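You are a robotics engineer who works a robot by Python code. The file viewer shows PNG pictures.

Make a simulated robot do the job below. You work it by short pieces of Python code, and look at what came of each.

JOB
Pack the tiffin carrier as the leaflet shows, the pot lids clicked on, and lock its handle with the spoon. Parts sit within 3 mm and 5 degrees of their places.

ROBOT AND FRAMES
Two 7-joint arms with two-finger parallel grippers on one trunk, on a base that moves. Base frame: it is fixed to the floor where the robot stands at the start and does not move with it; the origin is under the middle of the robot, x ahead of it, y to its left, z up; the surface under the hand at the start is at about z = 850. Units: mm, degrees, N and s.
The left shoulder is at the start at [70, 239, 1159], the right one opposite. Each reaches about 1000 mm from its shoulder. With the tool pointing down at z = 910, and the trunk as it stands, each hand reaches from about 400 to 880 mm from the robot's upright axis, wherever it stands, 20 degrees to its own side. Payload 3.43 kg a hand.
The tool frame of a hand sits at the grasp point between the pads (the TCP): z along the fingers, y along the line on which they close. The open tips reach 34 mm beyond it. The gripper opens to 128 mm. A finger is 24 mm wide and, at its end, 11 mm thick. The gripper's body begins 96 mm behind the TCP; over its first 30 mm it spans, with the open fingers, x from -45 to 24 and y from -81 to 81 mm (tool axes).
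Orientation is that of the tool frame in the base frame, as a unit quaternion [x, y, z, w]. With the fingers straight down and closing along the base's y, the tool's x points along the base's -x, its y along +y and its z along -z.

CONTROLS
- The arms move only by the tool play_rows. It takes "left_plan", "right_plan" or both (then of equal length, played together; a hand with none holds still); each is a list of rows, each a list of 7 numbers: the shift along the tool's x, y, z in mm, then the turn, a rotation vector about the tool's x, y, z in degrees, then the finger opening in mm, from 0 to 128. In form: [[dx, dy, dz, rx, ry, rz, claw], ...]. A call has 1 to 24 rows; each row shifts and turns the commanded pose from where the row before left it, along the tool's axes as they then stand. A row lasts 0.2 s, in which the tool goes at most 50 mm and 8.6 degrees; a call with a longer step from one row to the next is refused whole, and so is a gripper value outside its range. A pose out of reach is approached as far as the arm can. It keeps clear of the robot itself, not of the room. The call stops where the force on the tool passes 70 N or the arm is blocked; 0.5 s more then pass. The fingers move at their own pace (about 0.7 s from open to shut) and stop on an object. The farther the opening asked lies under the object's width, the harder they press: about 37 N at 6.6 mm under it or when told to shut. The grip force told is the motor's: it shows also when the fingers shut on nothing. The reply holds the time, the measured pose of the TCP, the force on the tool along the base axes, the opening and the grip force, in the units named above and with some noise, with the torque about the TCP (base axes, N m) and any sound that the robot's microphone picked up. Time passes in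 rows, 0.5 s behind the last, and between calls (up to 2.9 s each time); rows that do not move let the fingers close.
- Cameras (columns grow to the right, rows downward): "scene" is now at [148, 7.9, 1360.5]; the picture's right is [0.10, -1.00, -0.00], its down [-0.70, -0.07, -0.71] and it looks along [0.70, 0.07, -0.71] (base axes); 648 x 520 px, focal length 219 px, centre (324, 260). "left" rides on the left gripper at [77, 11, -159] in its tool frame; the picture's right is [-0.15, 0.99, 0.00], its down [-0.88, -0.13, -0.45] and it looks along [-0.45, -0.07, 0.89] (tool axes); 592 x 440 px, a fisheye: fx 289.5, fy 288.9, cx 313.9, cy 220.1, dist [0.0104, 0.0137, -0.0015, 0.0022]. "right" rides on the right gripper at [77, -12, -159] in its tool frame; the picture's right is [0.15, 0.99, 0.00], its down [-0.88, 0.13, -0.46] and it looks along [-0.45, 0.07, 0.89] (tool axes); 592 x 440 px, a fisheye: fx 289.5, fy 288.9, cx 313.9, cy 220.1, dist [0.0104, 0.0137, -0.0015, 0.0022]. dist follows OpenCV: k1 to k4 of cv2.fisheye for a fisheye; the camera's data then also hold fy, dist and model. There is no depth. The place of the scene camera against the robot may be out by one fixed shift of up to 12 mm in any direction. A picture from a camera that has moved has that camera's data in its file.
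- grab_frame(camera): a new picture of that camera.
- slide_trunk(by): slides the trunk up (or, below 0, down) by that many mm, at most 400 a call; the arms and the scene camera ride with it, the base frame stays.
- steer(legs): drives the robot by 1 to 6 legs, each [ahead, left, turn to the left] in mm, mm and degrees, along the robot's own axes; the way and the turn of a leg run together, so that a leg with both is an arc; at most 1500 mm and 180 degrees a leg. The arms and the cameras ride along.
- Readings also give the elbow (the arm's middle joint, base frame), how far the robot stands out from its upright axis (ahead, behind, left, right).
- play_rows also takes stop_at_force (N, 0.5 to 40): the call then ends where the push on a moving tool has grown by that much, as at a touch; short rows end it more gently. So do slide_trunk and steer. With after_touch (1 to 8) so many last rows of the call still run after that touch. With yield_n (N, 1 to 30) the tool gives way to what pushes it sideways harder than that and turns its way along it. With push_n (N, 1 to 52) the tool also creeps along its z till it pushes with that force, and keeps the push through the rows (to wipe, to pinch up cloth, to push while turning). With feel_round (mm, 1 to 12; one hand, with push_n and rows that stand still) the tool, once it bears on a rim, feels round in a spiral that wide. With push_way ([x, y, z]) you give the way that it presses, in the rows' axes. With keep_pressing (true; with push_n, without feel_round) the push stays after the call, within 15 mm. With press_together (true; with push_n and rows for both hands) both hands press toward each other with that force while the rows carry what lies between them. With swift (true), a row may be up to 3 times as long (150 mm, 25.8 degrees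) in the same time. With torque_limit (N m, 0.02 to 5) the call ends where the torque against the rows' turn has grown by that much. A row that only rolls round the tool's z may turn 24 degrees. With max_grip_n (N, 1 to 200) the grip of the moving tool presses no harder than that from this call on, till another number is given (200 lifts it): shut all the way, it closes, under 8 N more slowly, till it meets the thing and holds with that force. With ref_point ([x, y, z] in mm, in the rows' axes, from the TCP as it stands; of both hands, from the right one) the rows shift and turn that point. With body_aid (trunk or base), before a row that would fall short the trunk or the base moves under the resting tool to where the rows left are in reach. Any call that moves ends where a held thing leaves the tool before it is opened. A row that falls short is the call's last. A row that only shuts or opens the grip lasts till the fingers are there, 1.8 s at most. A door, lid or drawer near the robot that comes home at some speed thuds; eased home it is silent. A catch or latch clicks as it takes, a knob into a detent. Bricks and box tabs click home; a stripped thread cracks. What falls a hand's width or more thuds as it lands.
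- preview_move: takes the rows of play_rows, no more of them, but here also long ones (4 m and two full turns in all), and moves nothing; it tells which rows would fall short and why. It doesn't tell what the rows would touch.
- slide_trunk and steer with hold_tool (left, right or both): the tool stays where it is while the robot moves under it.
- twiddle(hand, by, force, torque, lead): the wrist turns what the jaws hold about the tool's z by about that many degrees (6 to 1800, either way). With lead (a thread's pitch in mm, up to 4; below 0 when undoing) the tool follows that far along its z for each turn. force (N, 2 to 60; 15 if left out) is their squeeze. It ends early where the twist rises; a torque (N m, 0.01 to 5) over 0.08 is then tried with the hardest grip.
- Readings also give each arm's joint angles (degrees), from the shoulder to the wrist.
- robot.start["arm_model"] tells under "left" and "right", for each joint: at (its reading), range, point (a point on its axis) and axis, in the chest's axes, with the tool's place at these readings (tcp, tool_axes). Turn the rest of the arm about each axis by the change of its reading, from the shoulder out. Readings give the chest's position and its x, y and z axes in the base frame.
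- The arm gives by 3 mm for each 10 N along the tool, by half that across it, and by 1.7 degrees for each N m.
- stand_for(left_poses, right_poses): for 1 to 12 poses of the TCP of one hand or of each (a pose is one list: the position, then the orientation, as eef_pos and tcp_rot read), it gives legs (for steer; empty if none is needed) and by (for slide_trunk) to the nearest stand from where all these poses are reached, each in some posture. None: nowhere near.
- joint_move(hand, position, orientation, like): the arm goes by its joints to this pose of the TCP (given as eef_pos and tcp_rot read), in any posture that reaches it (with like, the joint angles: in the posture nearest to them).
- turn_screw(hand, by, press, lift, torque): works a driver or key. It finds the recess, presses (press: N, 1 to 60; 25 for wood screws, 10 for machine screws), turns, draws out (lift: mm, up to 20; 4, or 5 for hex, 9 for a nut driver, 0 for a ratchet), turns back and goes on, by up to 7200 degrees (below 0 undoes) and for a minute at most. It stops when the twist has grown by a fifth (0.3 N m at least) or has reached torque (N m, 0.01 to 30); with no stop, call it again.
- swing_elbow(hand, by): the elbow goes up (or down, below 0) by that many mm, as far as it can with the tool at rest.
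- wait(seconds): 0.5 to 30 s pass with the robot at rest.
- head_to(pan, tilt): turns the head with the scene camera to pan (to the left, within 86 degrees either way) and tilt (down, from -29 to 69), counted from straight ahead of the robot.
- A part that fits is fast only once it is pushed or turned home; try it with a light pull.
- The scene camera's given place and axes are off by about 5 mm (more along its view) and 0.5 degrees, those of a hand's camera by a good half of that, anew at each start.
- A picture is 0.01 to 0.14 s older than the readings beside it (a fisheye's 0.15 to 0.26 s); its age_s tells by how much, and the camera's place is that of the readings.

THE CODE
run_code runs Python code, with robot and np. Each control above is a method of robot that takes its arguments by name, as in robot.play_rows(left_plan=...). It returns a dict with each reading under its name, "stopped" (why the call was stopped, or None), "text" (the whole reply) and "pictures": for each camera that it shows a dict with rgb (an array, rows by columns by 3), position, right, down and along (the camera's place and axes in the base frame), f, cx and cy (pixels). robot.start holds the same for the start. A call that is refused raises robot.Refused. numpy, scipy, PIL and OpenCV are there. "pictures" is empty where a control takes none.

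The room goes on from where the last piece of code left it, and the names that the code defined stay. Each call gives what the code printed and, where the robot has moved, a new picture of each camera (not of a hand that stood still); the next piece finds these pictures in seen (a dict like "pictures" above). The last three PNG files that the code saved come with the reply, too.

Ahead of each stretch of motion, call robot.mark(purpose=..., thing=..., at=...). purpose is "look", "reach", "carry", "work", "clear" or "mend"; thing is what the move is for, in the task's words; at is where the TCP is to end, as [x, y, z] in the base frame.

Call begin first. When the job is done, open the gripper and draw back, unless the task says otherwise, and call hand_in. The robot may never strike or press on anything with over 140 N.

Request:
begin()

```text
The code runs in /workdir/runs/start0.
time_s: 0.0
left_eef_pos: [605.2, 103.1, 1151.0]
left_tcp_rot: [-0.001, 1.0, 0.001, 0.0]
left_force: [0.4, -0.7, -0.9]
left_moment: [0.0, 0.0, 0.01]
left_grip_width: 127.9
left_gripper_force: 0.0
left_joint angles: [99.9, 22.8, -68.3, 89.4, 99.6, -115.2, 70.5]
left_elbow: [470.9, 376.4, 1238.1]
right_eef_pos: [465.8, -238.6, 1169.7]
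right_tcp_rot: [0.0, 1.0, -0.001, -0.001]
right_force: [0.5, -0.1, 0.1]
right_moment: [0.02, 0.0, 0.03]
right_grip_width: 128.0
right_gripper_force: 0.0
right_joint angles: [104.5, 45.7, -65.5, 116.9, -63.2, 115.1, -100.5]
right_elbow: [375.4, -523.3, 1250.2]
trunk travel left (down, up): [-639.0, 301.0]
robot x, y, heading: [-1.0, -1.5, -0.2]
stands out: [657.0, 299.0, 458.0, 606.0]
chest position: [6.4, -0.6, 1158.1]
chest axes: [[1.0, 0.0, -0.0043], [0.0, 1.0, 0.0006], [0.0043, -0.0006, 1.0]]
head pan, tilt: [5.5, 44.7]
at 0 s; pictures: scene, right, left
```

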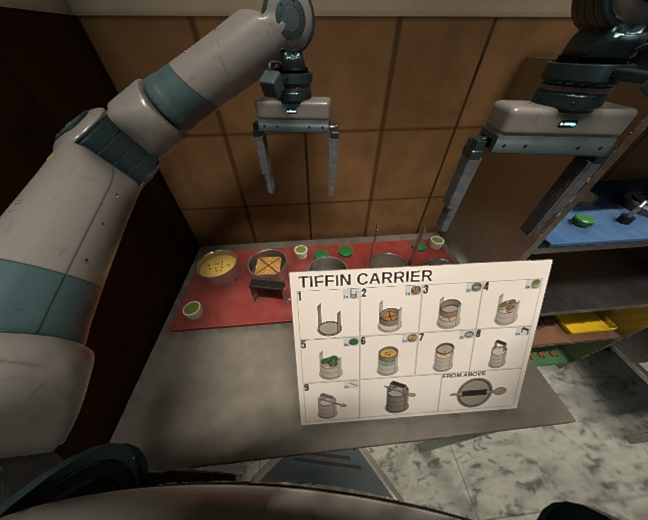

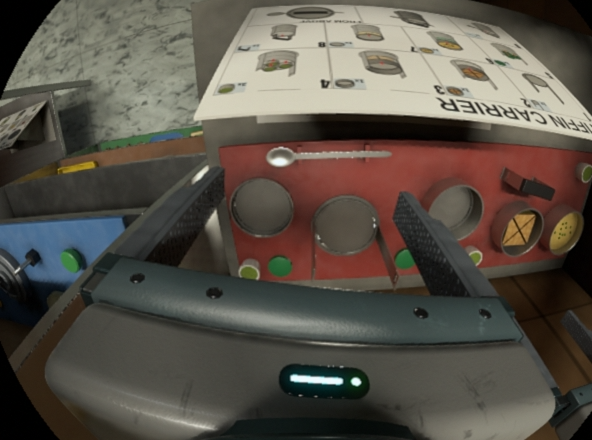

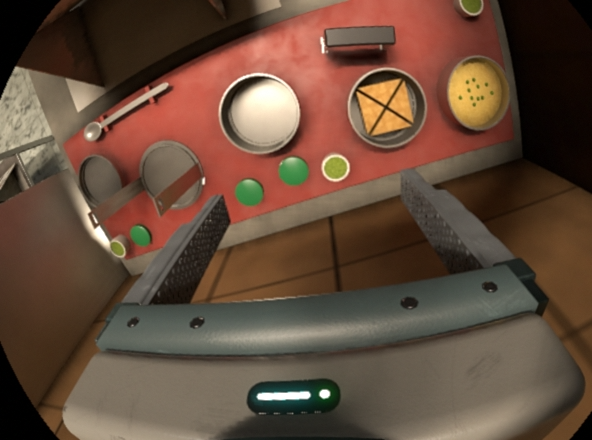

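```python
from PIL import Image
import numpy as np, cv2
print(robot.start.keys())
P=robot.start['pictures']
for k,v in P.items():
    print(k,{a:(b if a!='rgb' else b.shape) for a,b in v.items()})
def crop(img,box,s,name):
    im=Image.fromarray(img).crop(box); im=im.resize((int(im.width*s),int(im.height*s)),Image.LANCZOS); im.save(name)
crop(P['scene']['rgb'],(280,250,560,430),5,'a.png')
crop(P['scene']['rgb'],(160,210,460,340),4.5,'b.png')
print(robot.start['arm_model'])
```

```text
dict_keys(['stopped', 'text', 'time_s', 'left_eef_pos', 'left_tcp_rot', 'left_force', 'left_moment', 'left_grip_width', 'left_gripper_force', 'left_joint angles', 'left_elbow', 'right_eef_pos', 'right_tcp_rot', 'right_force', 'right_moment', 'right_grip_width', 'right_gripper_force', 'right_joint angles', 'right_elbow', 'trunk travel left (down, up)', 'robot x, y, heading', 'stands out', 'chest position', 'chest axes', 'head pan, tilt', 'pictures', 'arm_model'])
scene {'position': array([ 148. ,    7.9, 1360.5]), 'right': array([ 0.0956, -0.9954, -0.0011]), 'down': array([-0.7035, -0.0668, -0.7075]), 'along': array([ 0.7042,  0.0684, -0.7067]), 'f': 219.1, 'cx': 324.0, 'cy': 260.0, 'age_s': 0.033, 'rgb': (520, 648, 3)}
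right {'position': array([ 387.5, -247.1, 1328.7]), 'right': array([-1.472e-01,  9.891e-01, -5.000e-04]), 'down': array([0.8804, 0.1313, 0.4557]), 'along': array([ 0.4508,  0.0667, -0.8901]), 'f': 289.5, 'cx': 313.9, 'cy': 220.1, 'fy': 288.9, 'dist': array([ 0.0104,  0.0137, -0.0015,  0.0022]), 'model': 'fisheye', 'age_s': 0.206, 'rgb': (440, 592, 3)}
left {'position': array([ 528.5,  114. , 1310.5]), 'right': array([0.1455, 0.9893, 0.001 ]), 'down': array([ 0.8806, -0.13  ,  0.4557]), 'along': array([ 0.451 , -0.0653, -0.8901]), 'f': 289.5, 'cx': 313.9, 'cy': 220.1, 'fy': 288.9, 'dist': array([ 0.0104,  0.0137, -0.0015,  0.0022]), 'model': 'fisheye', 'age_s': 0.195, 'rgb': (440, 592, 3)}
{'left': {'at': [99.88, 22.75, -68.31, 89.35, 99.57, -115.24, 70.47], 'range': [[-66.0, 170.0], [-23.0, 147.0], [-147.0, 147.0], [2.0, 144.0], [-164.0, 164.0], [-115.0, 115.0], [-172.0, 172.0]], 'point': [[65.0, 164.0, 0.5], [65.0, 240.2, 0.5], [181.7, 289.9, 21.3], [463.4, 378.0, 83.8], [525.1, 299.1, 135.2], [593.5, 104.1, 233.5], [594.0, 104.0, 178.5]], 'axis': [[0.0, -1.0, 0.0006], [-0.1759, 0.0006, 0.9844], [-0.9078, -0.3869, -0.1619], [0.3041, -0.3414, -0.8893], [-0.299, 0.8522, -0.4294], [-0.9425, -0.3343, -0.007], [-0.0077, 0.0009, 1.0]], 'slides': [False, False, False, False, False, False, False], 'tcp': [595.4, 103.9, -2.5], 'tool_axes': [[-1.0, 0.0, -0.0077], [0.0, 1.0, -0.0009], [0.0077, -0.0009, -1.0]]}, 'right': {'at': [104.49, 45.67, -65.48, 116.87, -63.2, 115.1, -100.51], 'range': [[-66.0, 170.0], [-23.0, 147.0], [-147.0, 147.0], [2.0, 144.0], [-164.0, 164.0], [-115.0, 115.0], [-172.0, 172.0]], 'point': [[65.0, -162.5, 0.7], [65.0, -238.7, 0.8], [151.9, -330.6, 23.7], [371.6, -524.3, 95.6], [416.5, -439.8, 154.9], [453.5, -236.0, 252.1], [454.0, -236.0, 197.1]], 'axis':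 [[0.0, -1.0, 0.0006], [0.2543, -0.0006, -0.9671], [0.6758, -0.7152, 0.1781], [-0.5185, -0.2895, 0.8046], [0.1619, 0.8907, 0.4248], [-0.9832, 0.1823, -0.0076], [0.0076, -0.0007, -1.0]], 'slides': [False, False, False, False, False, False, False], 'tcp': [455.3, -236.1, 16.1], 'tool_axes': [[-1.0, 0.0, -0.0076], [0.0, 1.0, -0.0007], [0.0076, -0.0007, -1.0]]}}
at 0 s; pictures: a.png, b.png
```

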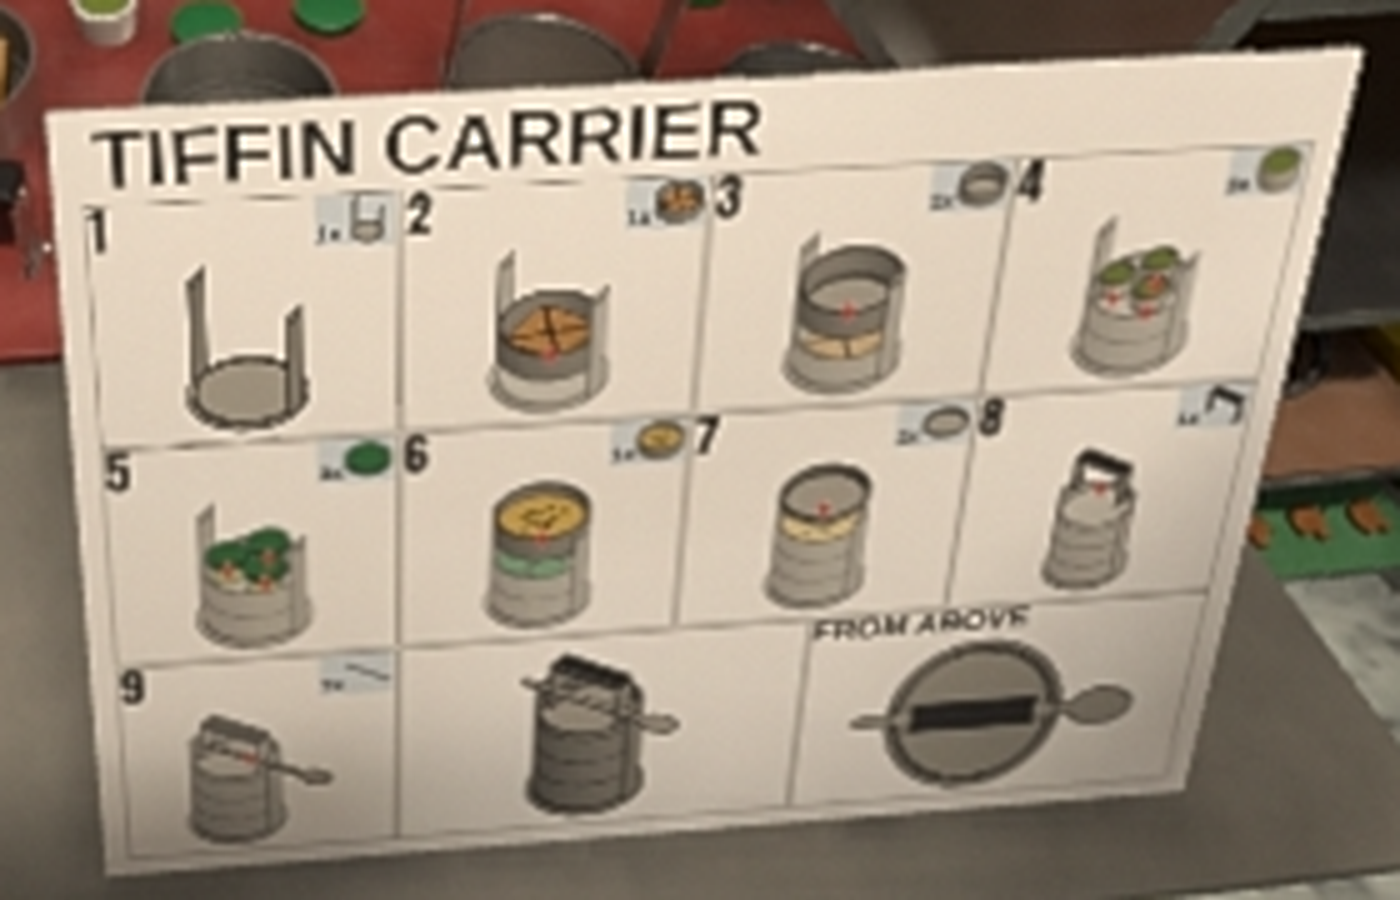

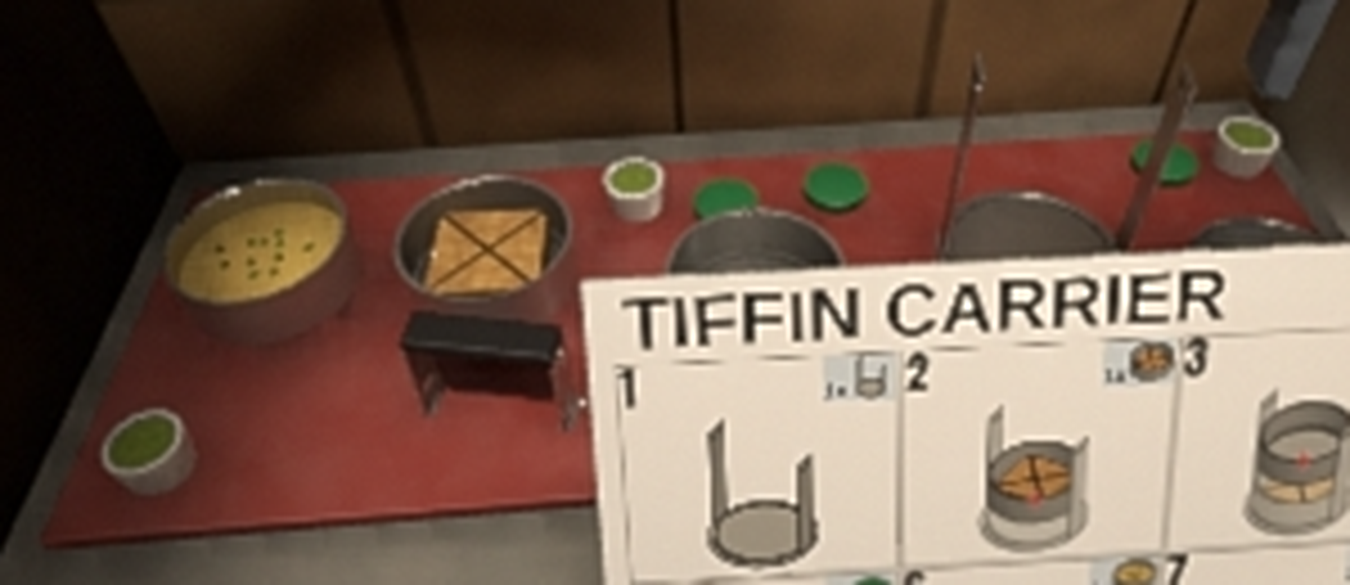

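```python
def avg(cam,n=8):
    fr=[robot.grab_frame(camera=cam)['pictures'][cam] for _ in range(n)]
    d=dict(fr[-1]); d['rgb']=np.mean([f['rgb'].astype(float) for f in fr],0).round().astype(np.uint8)
    for k in ['position','right','down','along']:
        d[k]=np.mean([f[k] for f in fr],0)
    return d
S0=avg('scene');L0=avg('left');R0=avg('right')
crop(R0['rgb'],(190,0,592,150),4,'a.png')
crop(R0['rgb'],(200,130,440,300),6,'b.png')
crop(L0['rgb'],(50,60,290,280),5,'c.png')
print(robot.grab_frame(camera='scene')['text'])
```

```text
taken
at 0 s; pictures: a.png, b.png, c.png
```

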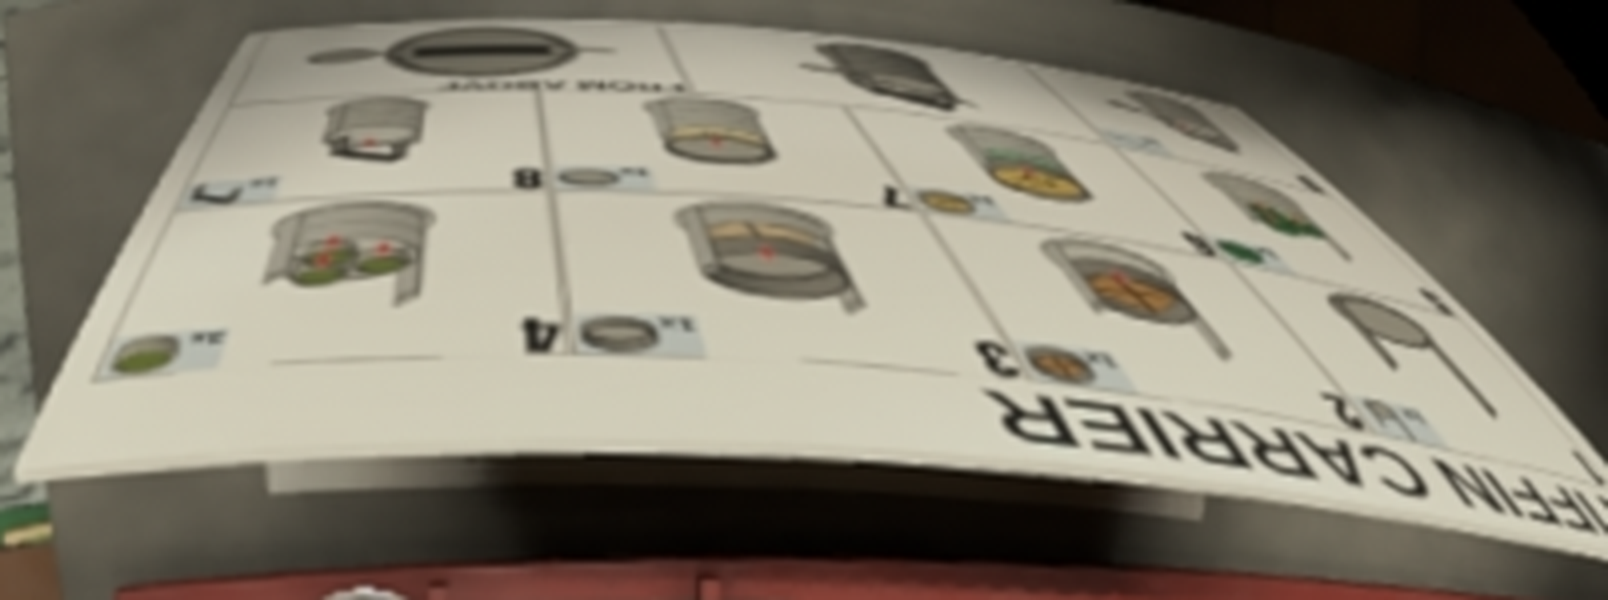

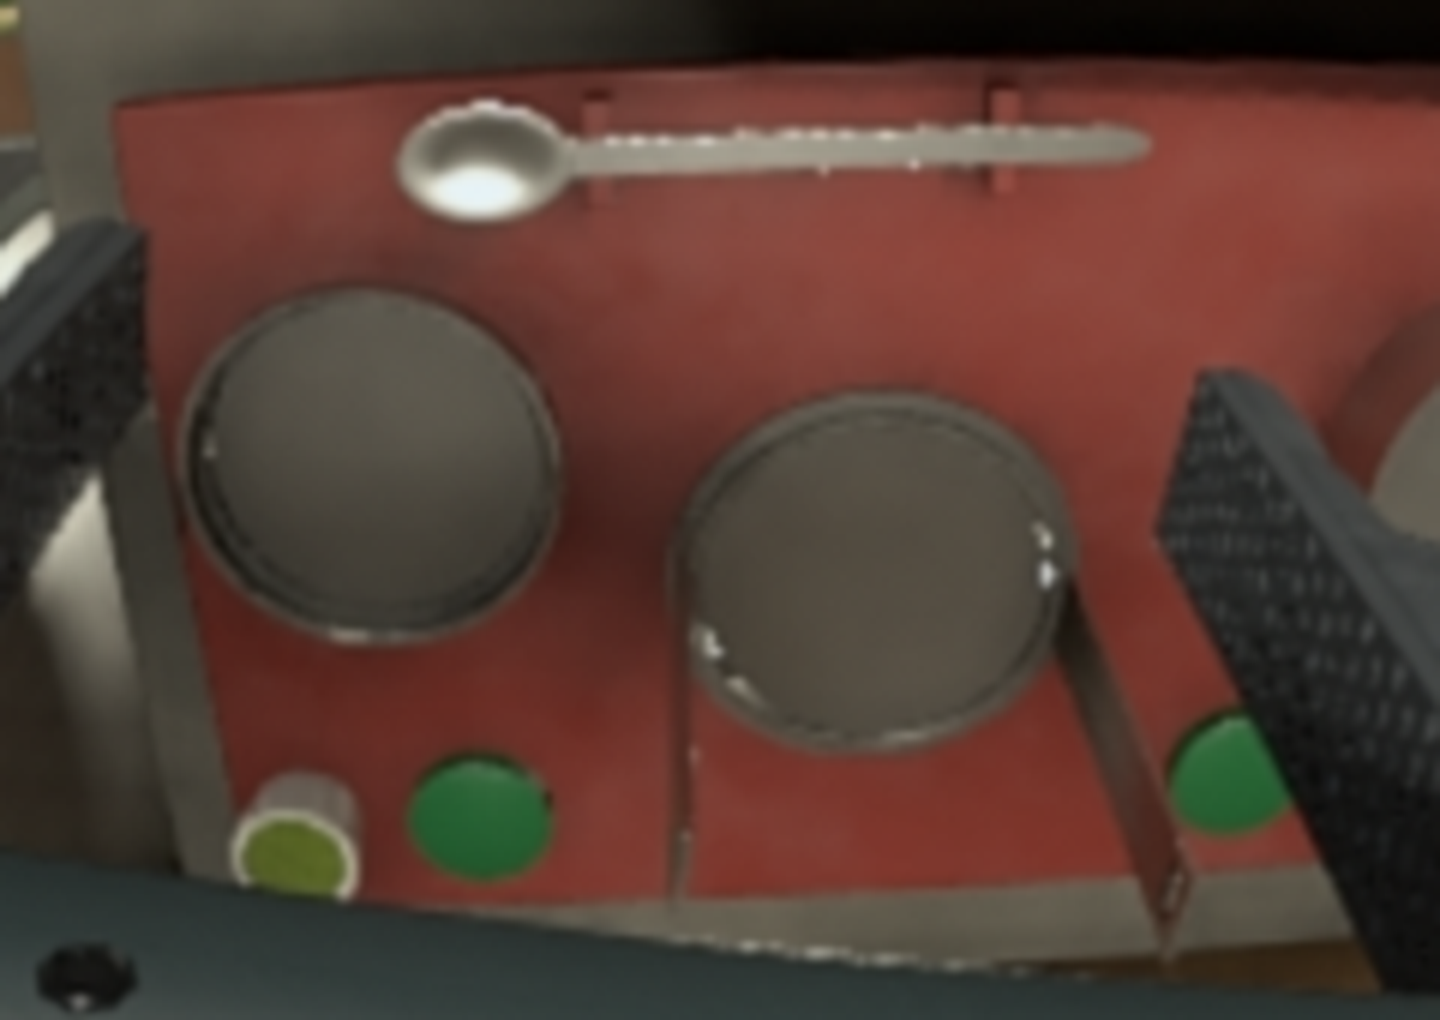

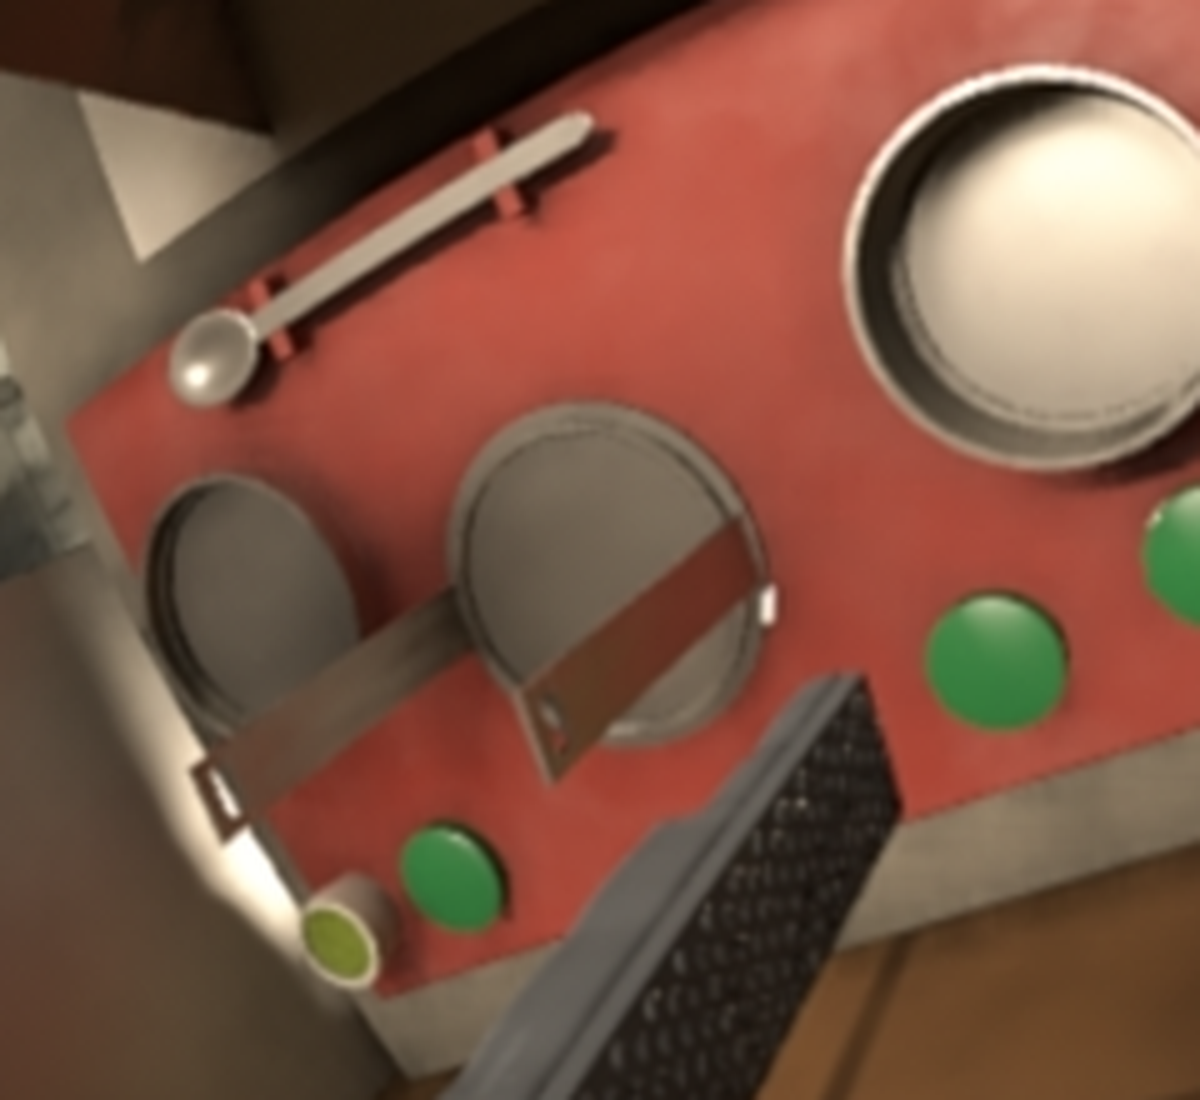

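```python
from scipy.spatial.transform import Rotation as Rot
from scipy.optimize import least_squares
def proj(c,X):
    X=np.atleast_2d(np.array(X,float))-c['position']
    x=X@c['right'];y=X@c['down'];z=X@c['along']
    if c.get('model')=='fisheye':
        r=np.hypot(x,y);th=np.arctan2(r,z);k=c['dist']
        td=th*(1+k[0]*th**2+k[1]*th**4+k[2]*th**6+k[3]*th**8)
        s=td/np.maximum(r,1e-9)
        return np.stack([c['cx']+c['f']*x*s,c['cy']+c['fy']*y*s],-1)
    return np.stack([c['cx']+c['f']*x/z,c['cy']+c['f']*y/z],-1)
def ray(c,u,v):
    if c.get('model')=='fisheye':
        a=(u-c['cx'])/c['f'];b=(v-c['cy'])/c['fy'];td=np.hypot(a,b);k=c['dist'];th=td
        for _ in range(20): th=td/(1+k[0]*th**2+k[1]*th**4+k[2]*th**6+k[3]*th**8)
        d=np.array([np.sin(th)*a/max(td,1e-9),np.sin(th)*b/max(td,1e-9),np.cos(th)])
    else:
        d=np.array([(u-c['cx'])/c['f'],(v-c['cy'])/c['f'],1.])
    d=d[0]*c['right']+d[1]*c['down']+d[2]*c['along']
    return d/np.linalg.norm(d)
def onz(c,u,v,z):
    d=ray(c,u,v);return c['position']+d*(z-c['position'][2])/d[2]
def tri(obs):
    A=np.zeros((3,3));b=np.zeros(3)
    for c,u,v in obs:
        d=ray(c,u,v);M=np.eye(3)-np.outer(d,d);A+=M;b+=M@c['position']
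    X=np.linalg.solve(A,b)
    return X.round(1),[ (proj(c,X)[0]-[u,v]).round(1) for c,u,v in obs]
def ortho(c,z,xr,yr,s,name=None,grid=50):
    # up = +x, left=+y
    xs=np.arange(xr[1],xr[0],-1/s);ys=np.arange(yr[1],yr[0],-1/s)
    Y,X=np.meshgrid(ys,xs)
    uv=proj(c,np.stack([X.ravel(),Y.ravel(),np.full(X.size,z)],1)).reshape(*X.shape,2).astype(np.float32)
    im=cv2.remap(c['rgb'],uv[...,0],uv[...,1],cv2.INTER_CUBIC)
    if grid:
        for x in np.arange(np.ceil(xr[0]/grid)*grid,xr[1],grid):
            r=int(round((xr[1]-x)*s)); cv2.putText(im,str(int(x)),(2,r+4),0,0.45,(0,255,255),1)
            for y in np.arange(np.ceil(yr[0]/grid)*grid,yr[1],grid):
                q=int(round((yr[1]-y)*s)); cv2.drawMarker(im,(q,r),(0,255,255),0,5,1)
                cv2.putText(im,str(int(y)),(q-15,12),0,0.45,(0,255,255),1)
    if name: Image.fromarray(im).save(name)
    return im
def uc(box,s,u,v): return (box[0]+(u+.5)/s-.5, box[1]+(v+.5)/s-.5)
bL=(50,60);bR=(200,130);bS=(160,210)
print('lid3',tri([(L0,*uc(bL,5,451,878)),(R0,*uc(bR,6,480,819)),(S0,*uc(bS,4.5,1164,161))]))
print('pot3',tri([(L0,*uc(bL,5,339,943)),(R0,*uc(bR,6,294,860)),(S0,*uc(bS,4.5,1248,134))]))
print('lid2',tri([(L0,*uc(bL,5,996,662)),(R0,*uc(bR,6,1234,774)),(S0,*uc(bS,4.5,835,185))]))
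print('spoon tip',tri([(L0,*uc(bL,5,594,119)),(R0,*uc(bR,6,1150,145))]))
print('spoon bowl',tri([(L0,*uc(bL,5,213,358)),(R0,*uc(bR,6,484,161))]))
print('mat corner',tri([(L0,*uc(bL,5,66,423)),(R0,*uc(bR,6,115,105))]))
print('upr L top far',tri([(L0,*uc(bL,5,555,783)),(R0,*uc(bR,6,1168,958)),(S0,*uc(bS,4.5,978,55))]))
print('upr L top near',tri([(L0,*uc(bL,5,516,694)),(R0,*uc(bR,6,1192,872)),(S0,*uc(bS,4.5,984,75))]))
print('upr R top far',tri([(L0,*uc(bL,5,225,842)),(R0,*uc(bR,6,678,912)),(S0,*uc(bS,4.5,1184,60))]))
ortho(L0,855,(380,780),(-420,480),1.7,'a.png')
ortho(R0,855,(380,780),(-420,480),1.7,'b.png')
crop(L0['rgb'],(290,0,530,200),6,'c.png')
```

```text
lid3 (array([ 732.2, -261. ,  872.5]), [array([ 1.4, -0.7]), array([1.6, 1.7]), array([1.9, 0.4])])
pot3 (array([ 745.2, -318.6,  891.5]), [array([ 1. , -0.5]), array([1.8, 1.9]), array([1.9, 0.6])])
lid2 (array([683.7, -15.3, 868.7]), [array([ 1.4, -0.7]), array([1.2, 2. ]), array([1.5, 1. ])])
spoon tip (array([ 478.8, -106.4,  875. ]), [array([ 0.1, -0.6]), array([-0.3,  0.5])])
spoon bowl (array([ 511.2, -283.9,  878.2]), [array([ 0.1, -0.6]), array([-0.3,  0.6])])
mat corner (array([ 511.7, -392. ,  861.4]), [array([ 0.1, -0.6]), array([-0.3,  0.6])])
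upr L top far (array([ 641.7,  -89.8, 1019.7]), [array([ 1.9, -1.3]), array([1.3, 2.2]), array([1.6, 0.6])])
upr L top near (array([ 616.8,  -91.4, 1020.9]), [array([ 1.5, -1.3]), array([1.8, 3.8]), array([1.7, 1.5])])
upr R top far (array([ 641. , -208.3, 1022.9]), [array([ 1.3, -0.8]), array([2.2, 3.4]), array([2.1, 1.2])])
at 0 s; pictures: a.png, b.png, c.png
```

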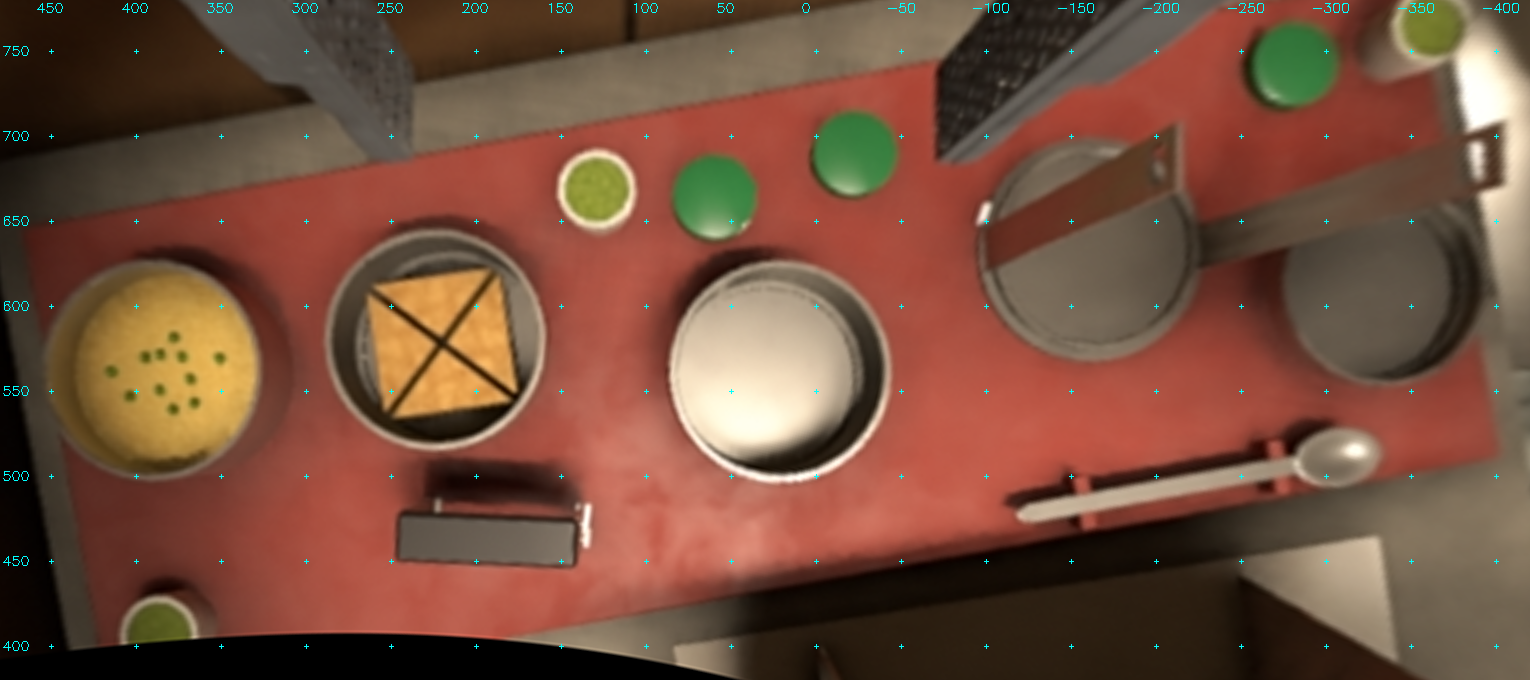

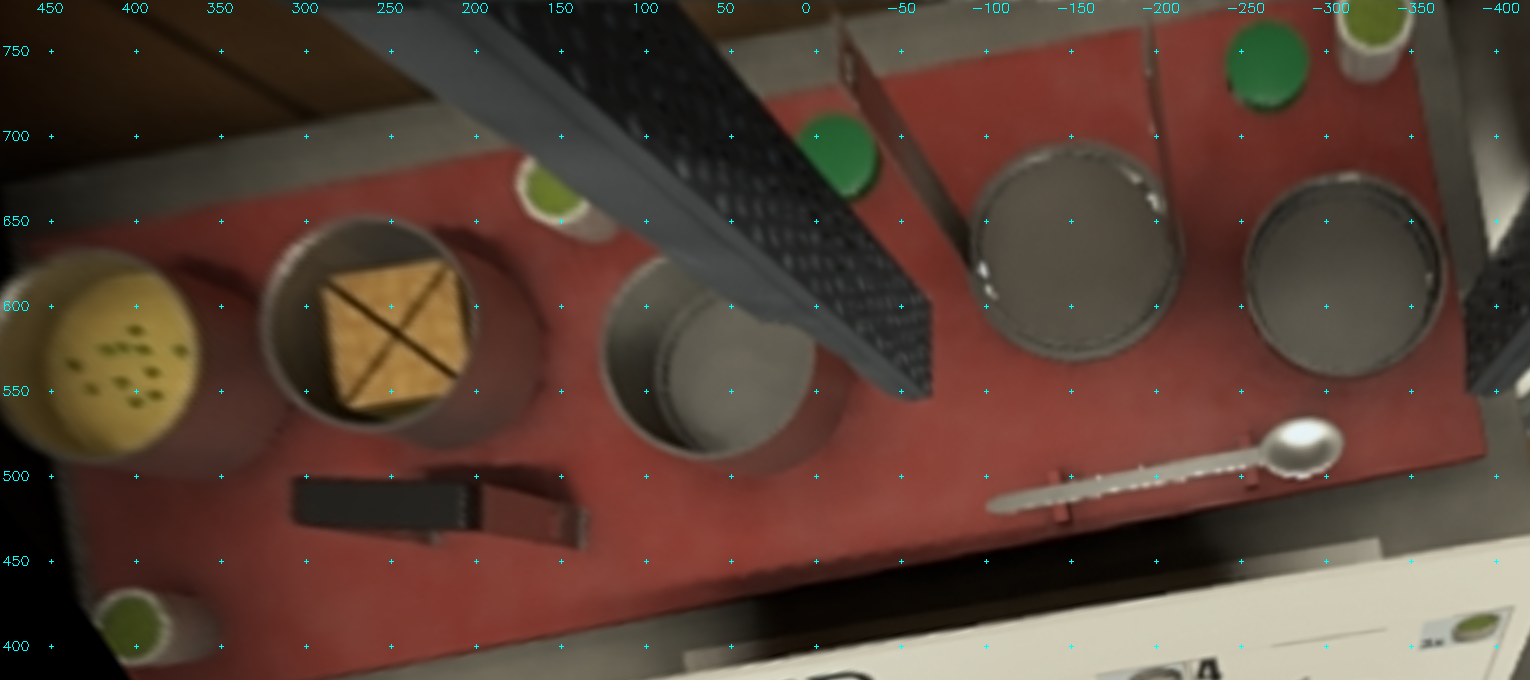

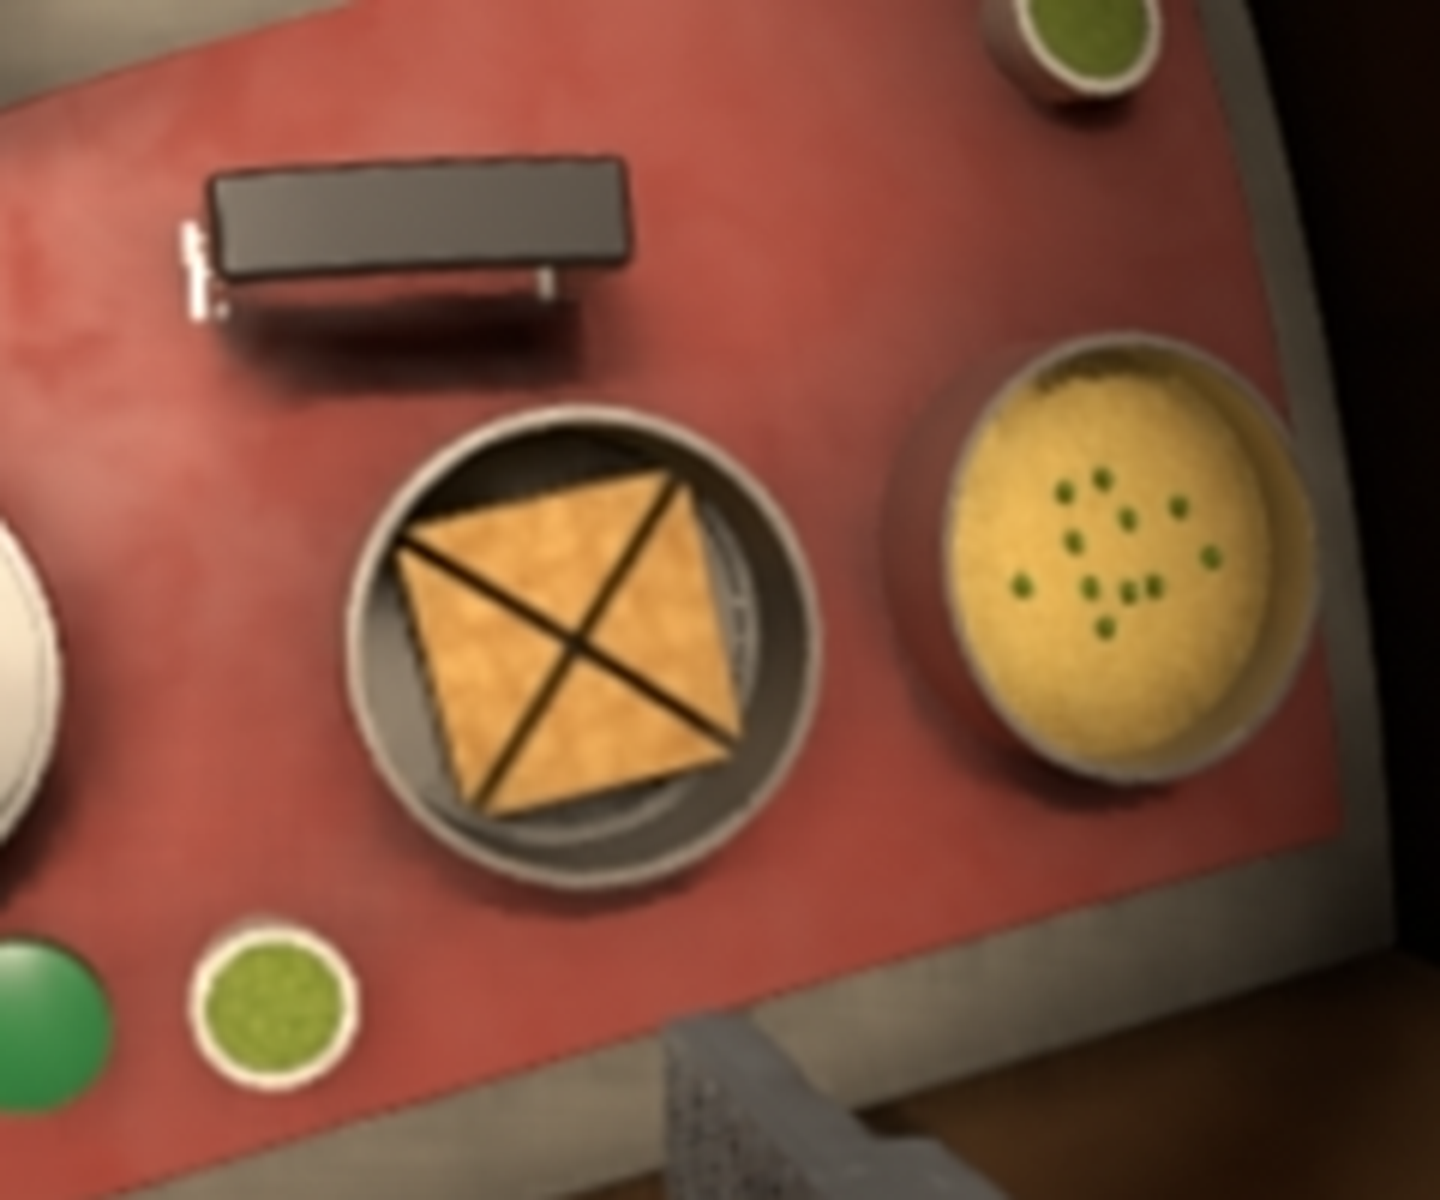

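```python
crop(S0['rgb'],(295,280,430,425),9,'a.png')
crop(S0['rgb'],(415,270,550,415),9,'b.png')
print('leaf TR',tri([(S0,551.5,259),(R0,193.5,118.5)]))
print('leaf BR',tri([(S0,516.5,407.5),(R0,251,8)]))
print('leaf BL',tri([(S0,301,424.5),(R0,499,26)]))
print('T', tri([(S0,433,271),(R0,439,107)]))
for n,(u,v) in dict(a=(201,246),b=(437,232),c=(575,421),d=(104,456)).items(): print(n,onz(S0,u,v,850))
g=(255*(S0['rgb']/255.)**0.5).astype(np.uint8)
crop(g,(0,0,648,520),2.2,'c.png')
```

```text
leaf TR (array([ 425.6, -331.1, 1116.1]), [array([3.8, 1.2]), array([4.1, 4.1])])
leaf BR (array([ 279.2, -358.7,  856.6]), [array([3.1, 1.9]), array([2. , 2.1])])
leaf BL (array([211.2,  53.5, 855.8]), [array([1.9, 3.3]), array([1.9, 3.1])])
T (array([ 389.4, -142.6, 1104.9]), [array([2.5, 2.5]), array([3.4, 5.5])])
a [685.23381329 495.68862478 850.        ]
b [ 845.99653169 -353.29056883  850.        ]
c [ 271.38748287 -458.18093351  850.        ]
d [139.94423516 392.39765317 850.        ]
at 0 s; pictures: a.png, b.png, c.png
```

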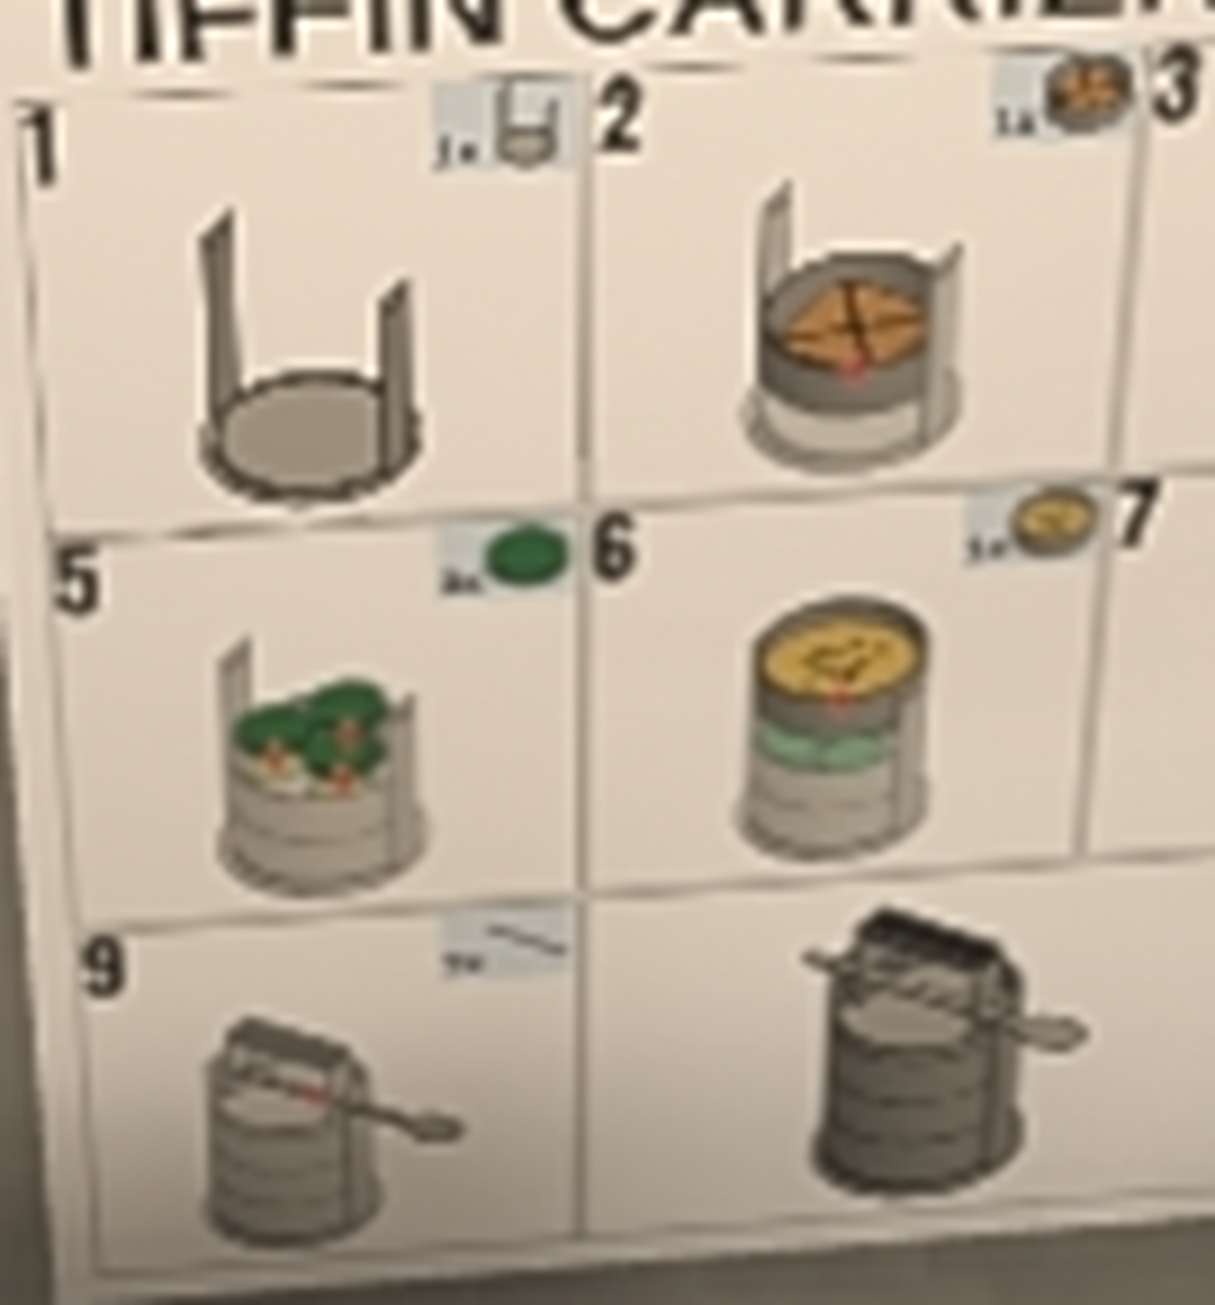

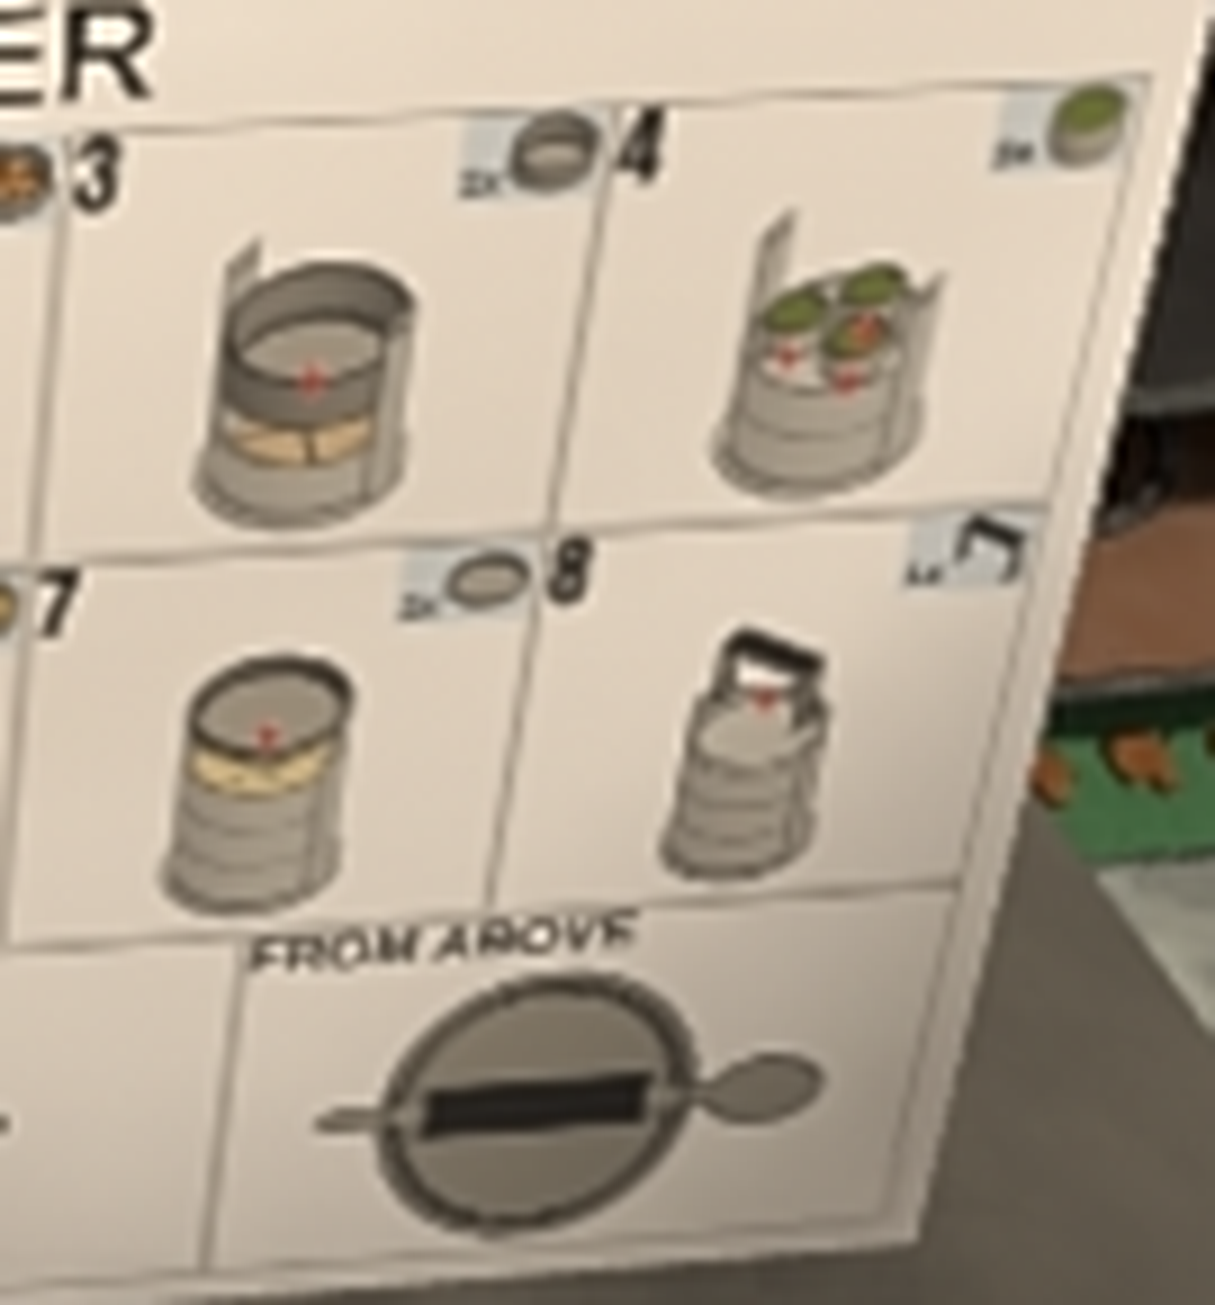

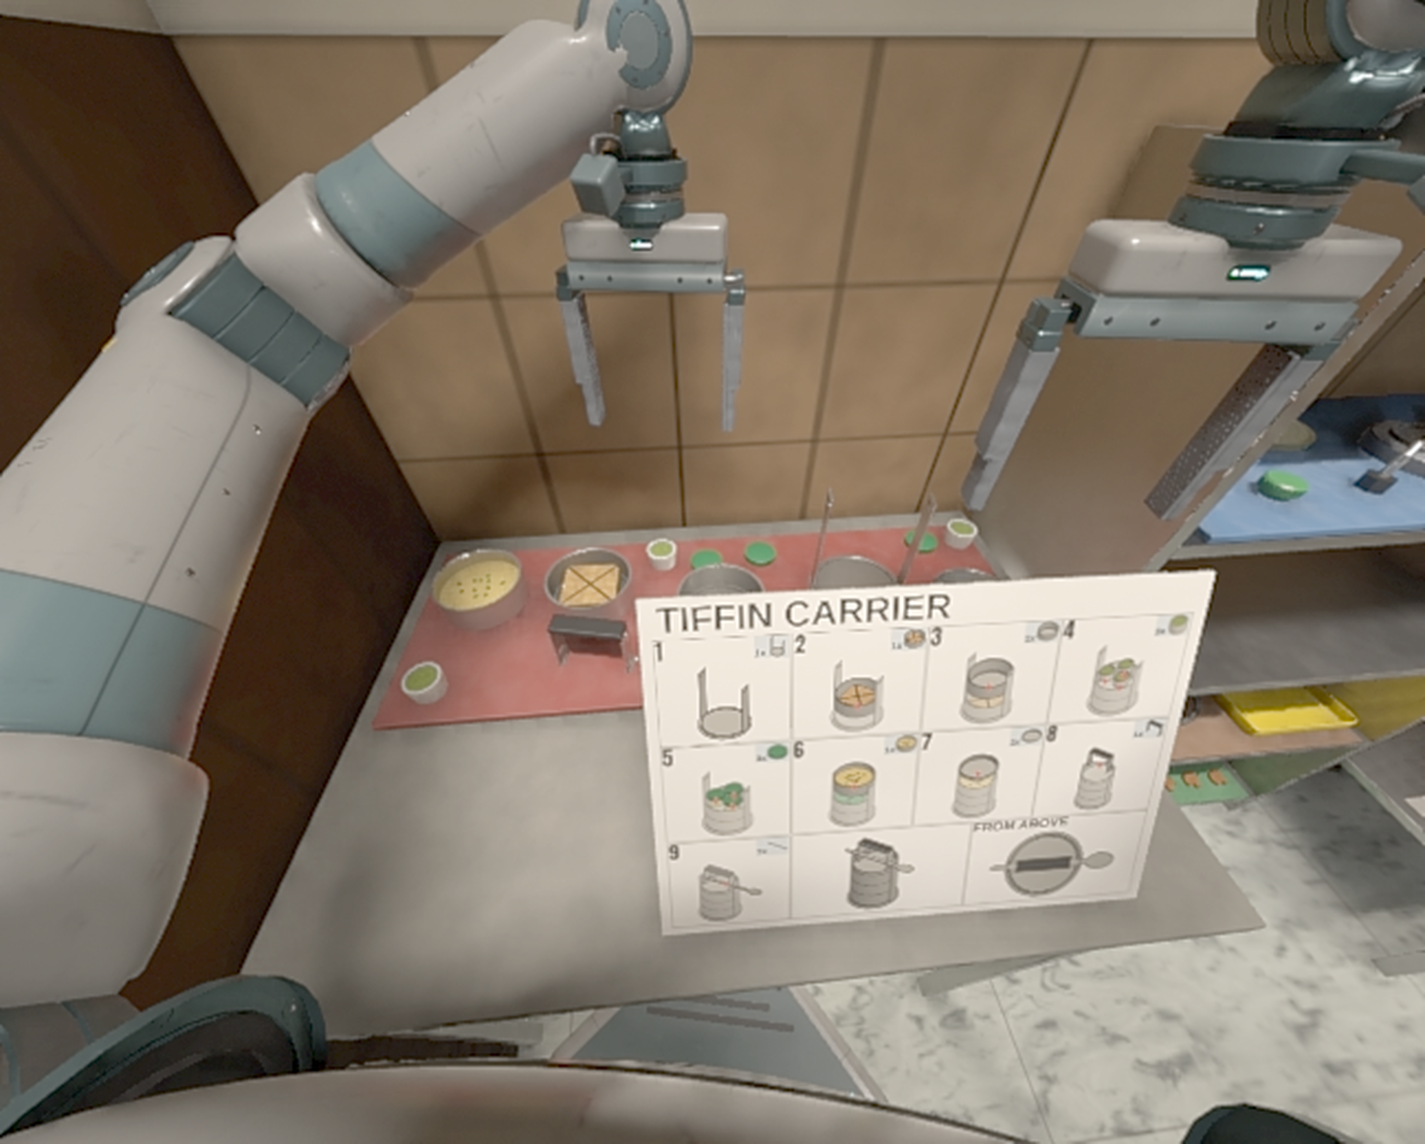

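```python
robot.mark(purpose="look",thing="walls beside the bench and the leaflet",at=[605,103,1151])
r=robot.head_to(pan=35,tilt=25); S1=avg('scene')
r=robot.head_to(pan=-30,tilt=20); S2=avg('scene')
print(r['text'])
gam=lambda im,g=0.55:(255*(im/255.)**g).astype(np.uint8)
crop(gam(S1['rgb']),(0,0,648,520),2,'a.png')
crop(gam(S2['rgb']),(0,0,648,520),2,'b.png')
crop(gam(R0['rgb']),(0,0,592,440),2.5,'c.png')
```

```text
time_s: 3.1
left_eef_pos: [605.5, 103.2, 1151.1]
left_tcp_rot: [-0.001, 1.0, 0.001, -0.001]
left_force: [0.9, 0.9, -0.1]
left_moment: [0.02, 0.0, 0.0]
left_grip_width: 127.9
left_gripper_force: 0.1
left_joint angles: [99.9, 22.7, -68.3, 89.2, 99.6, -115.3, 70.4]
left_elbow: [470.9, 376.4, 1238.1]
right_eef_pos: [466.0, -238.5, 1169.7]
right_tcp_rot: [0.0, 1.0, 0.0, -0.001]
right_force: [0.0, 0.7, 0.1]
right_moment: [-0.01, -0.04, 0.0]
right_grip_width: 128.0
right_gripper_force: 0.0
right_joint angles: [104.5, 45.7, -65.5, 116.8, -63.2, 115.1, -100.5]
right_elbow: [375.4, -523.3, 1250.2]
trunk travel left (down, up): [-639.0, 301.0]
robot x, y, heading: [-1.0, -1.5, -0.2]
stands out: [657.0, 299.0, 458.0, 606.0]
chest position: [6.4, -0.6, 1158.1]
chest axes: [[1.0, 0.0, -0.0043], [0.0, 1.0, 0.0007], [0.0043, -0.0007, 1.0]]
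head pan, tilt: [-30.0, 20.1]
at 3 s; pictures: scene, a.png, b.png, c.png
```

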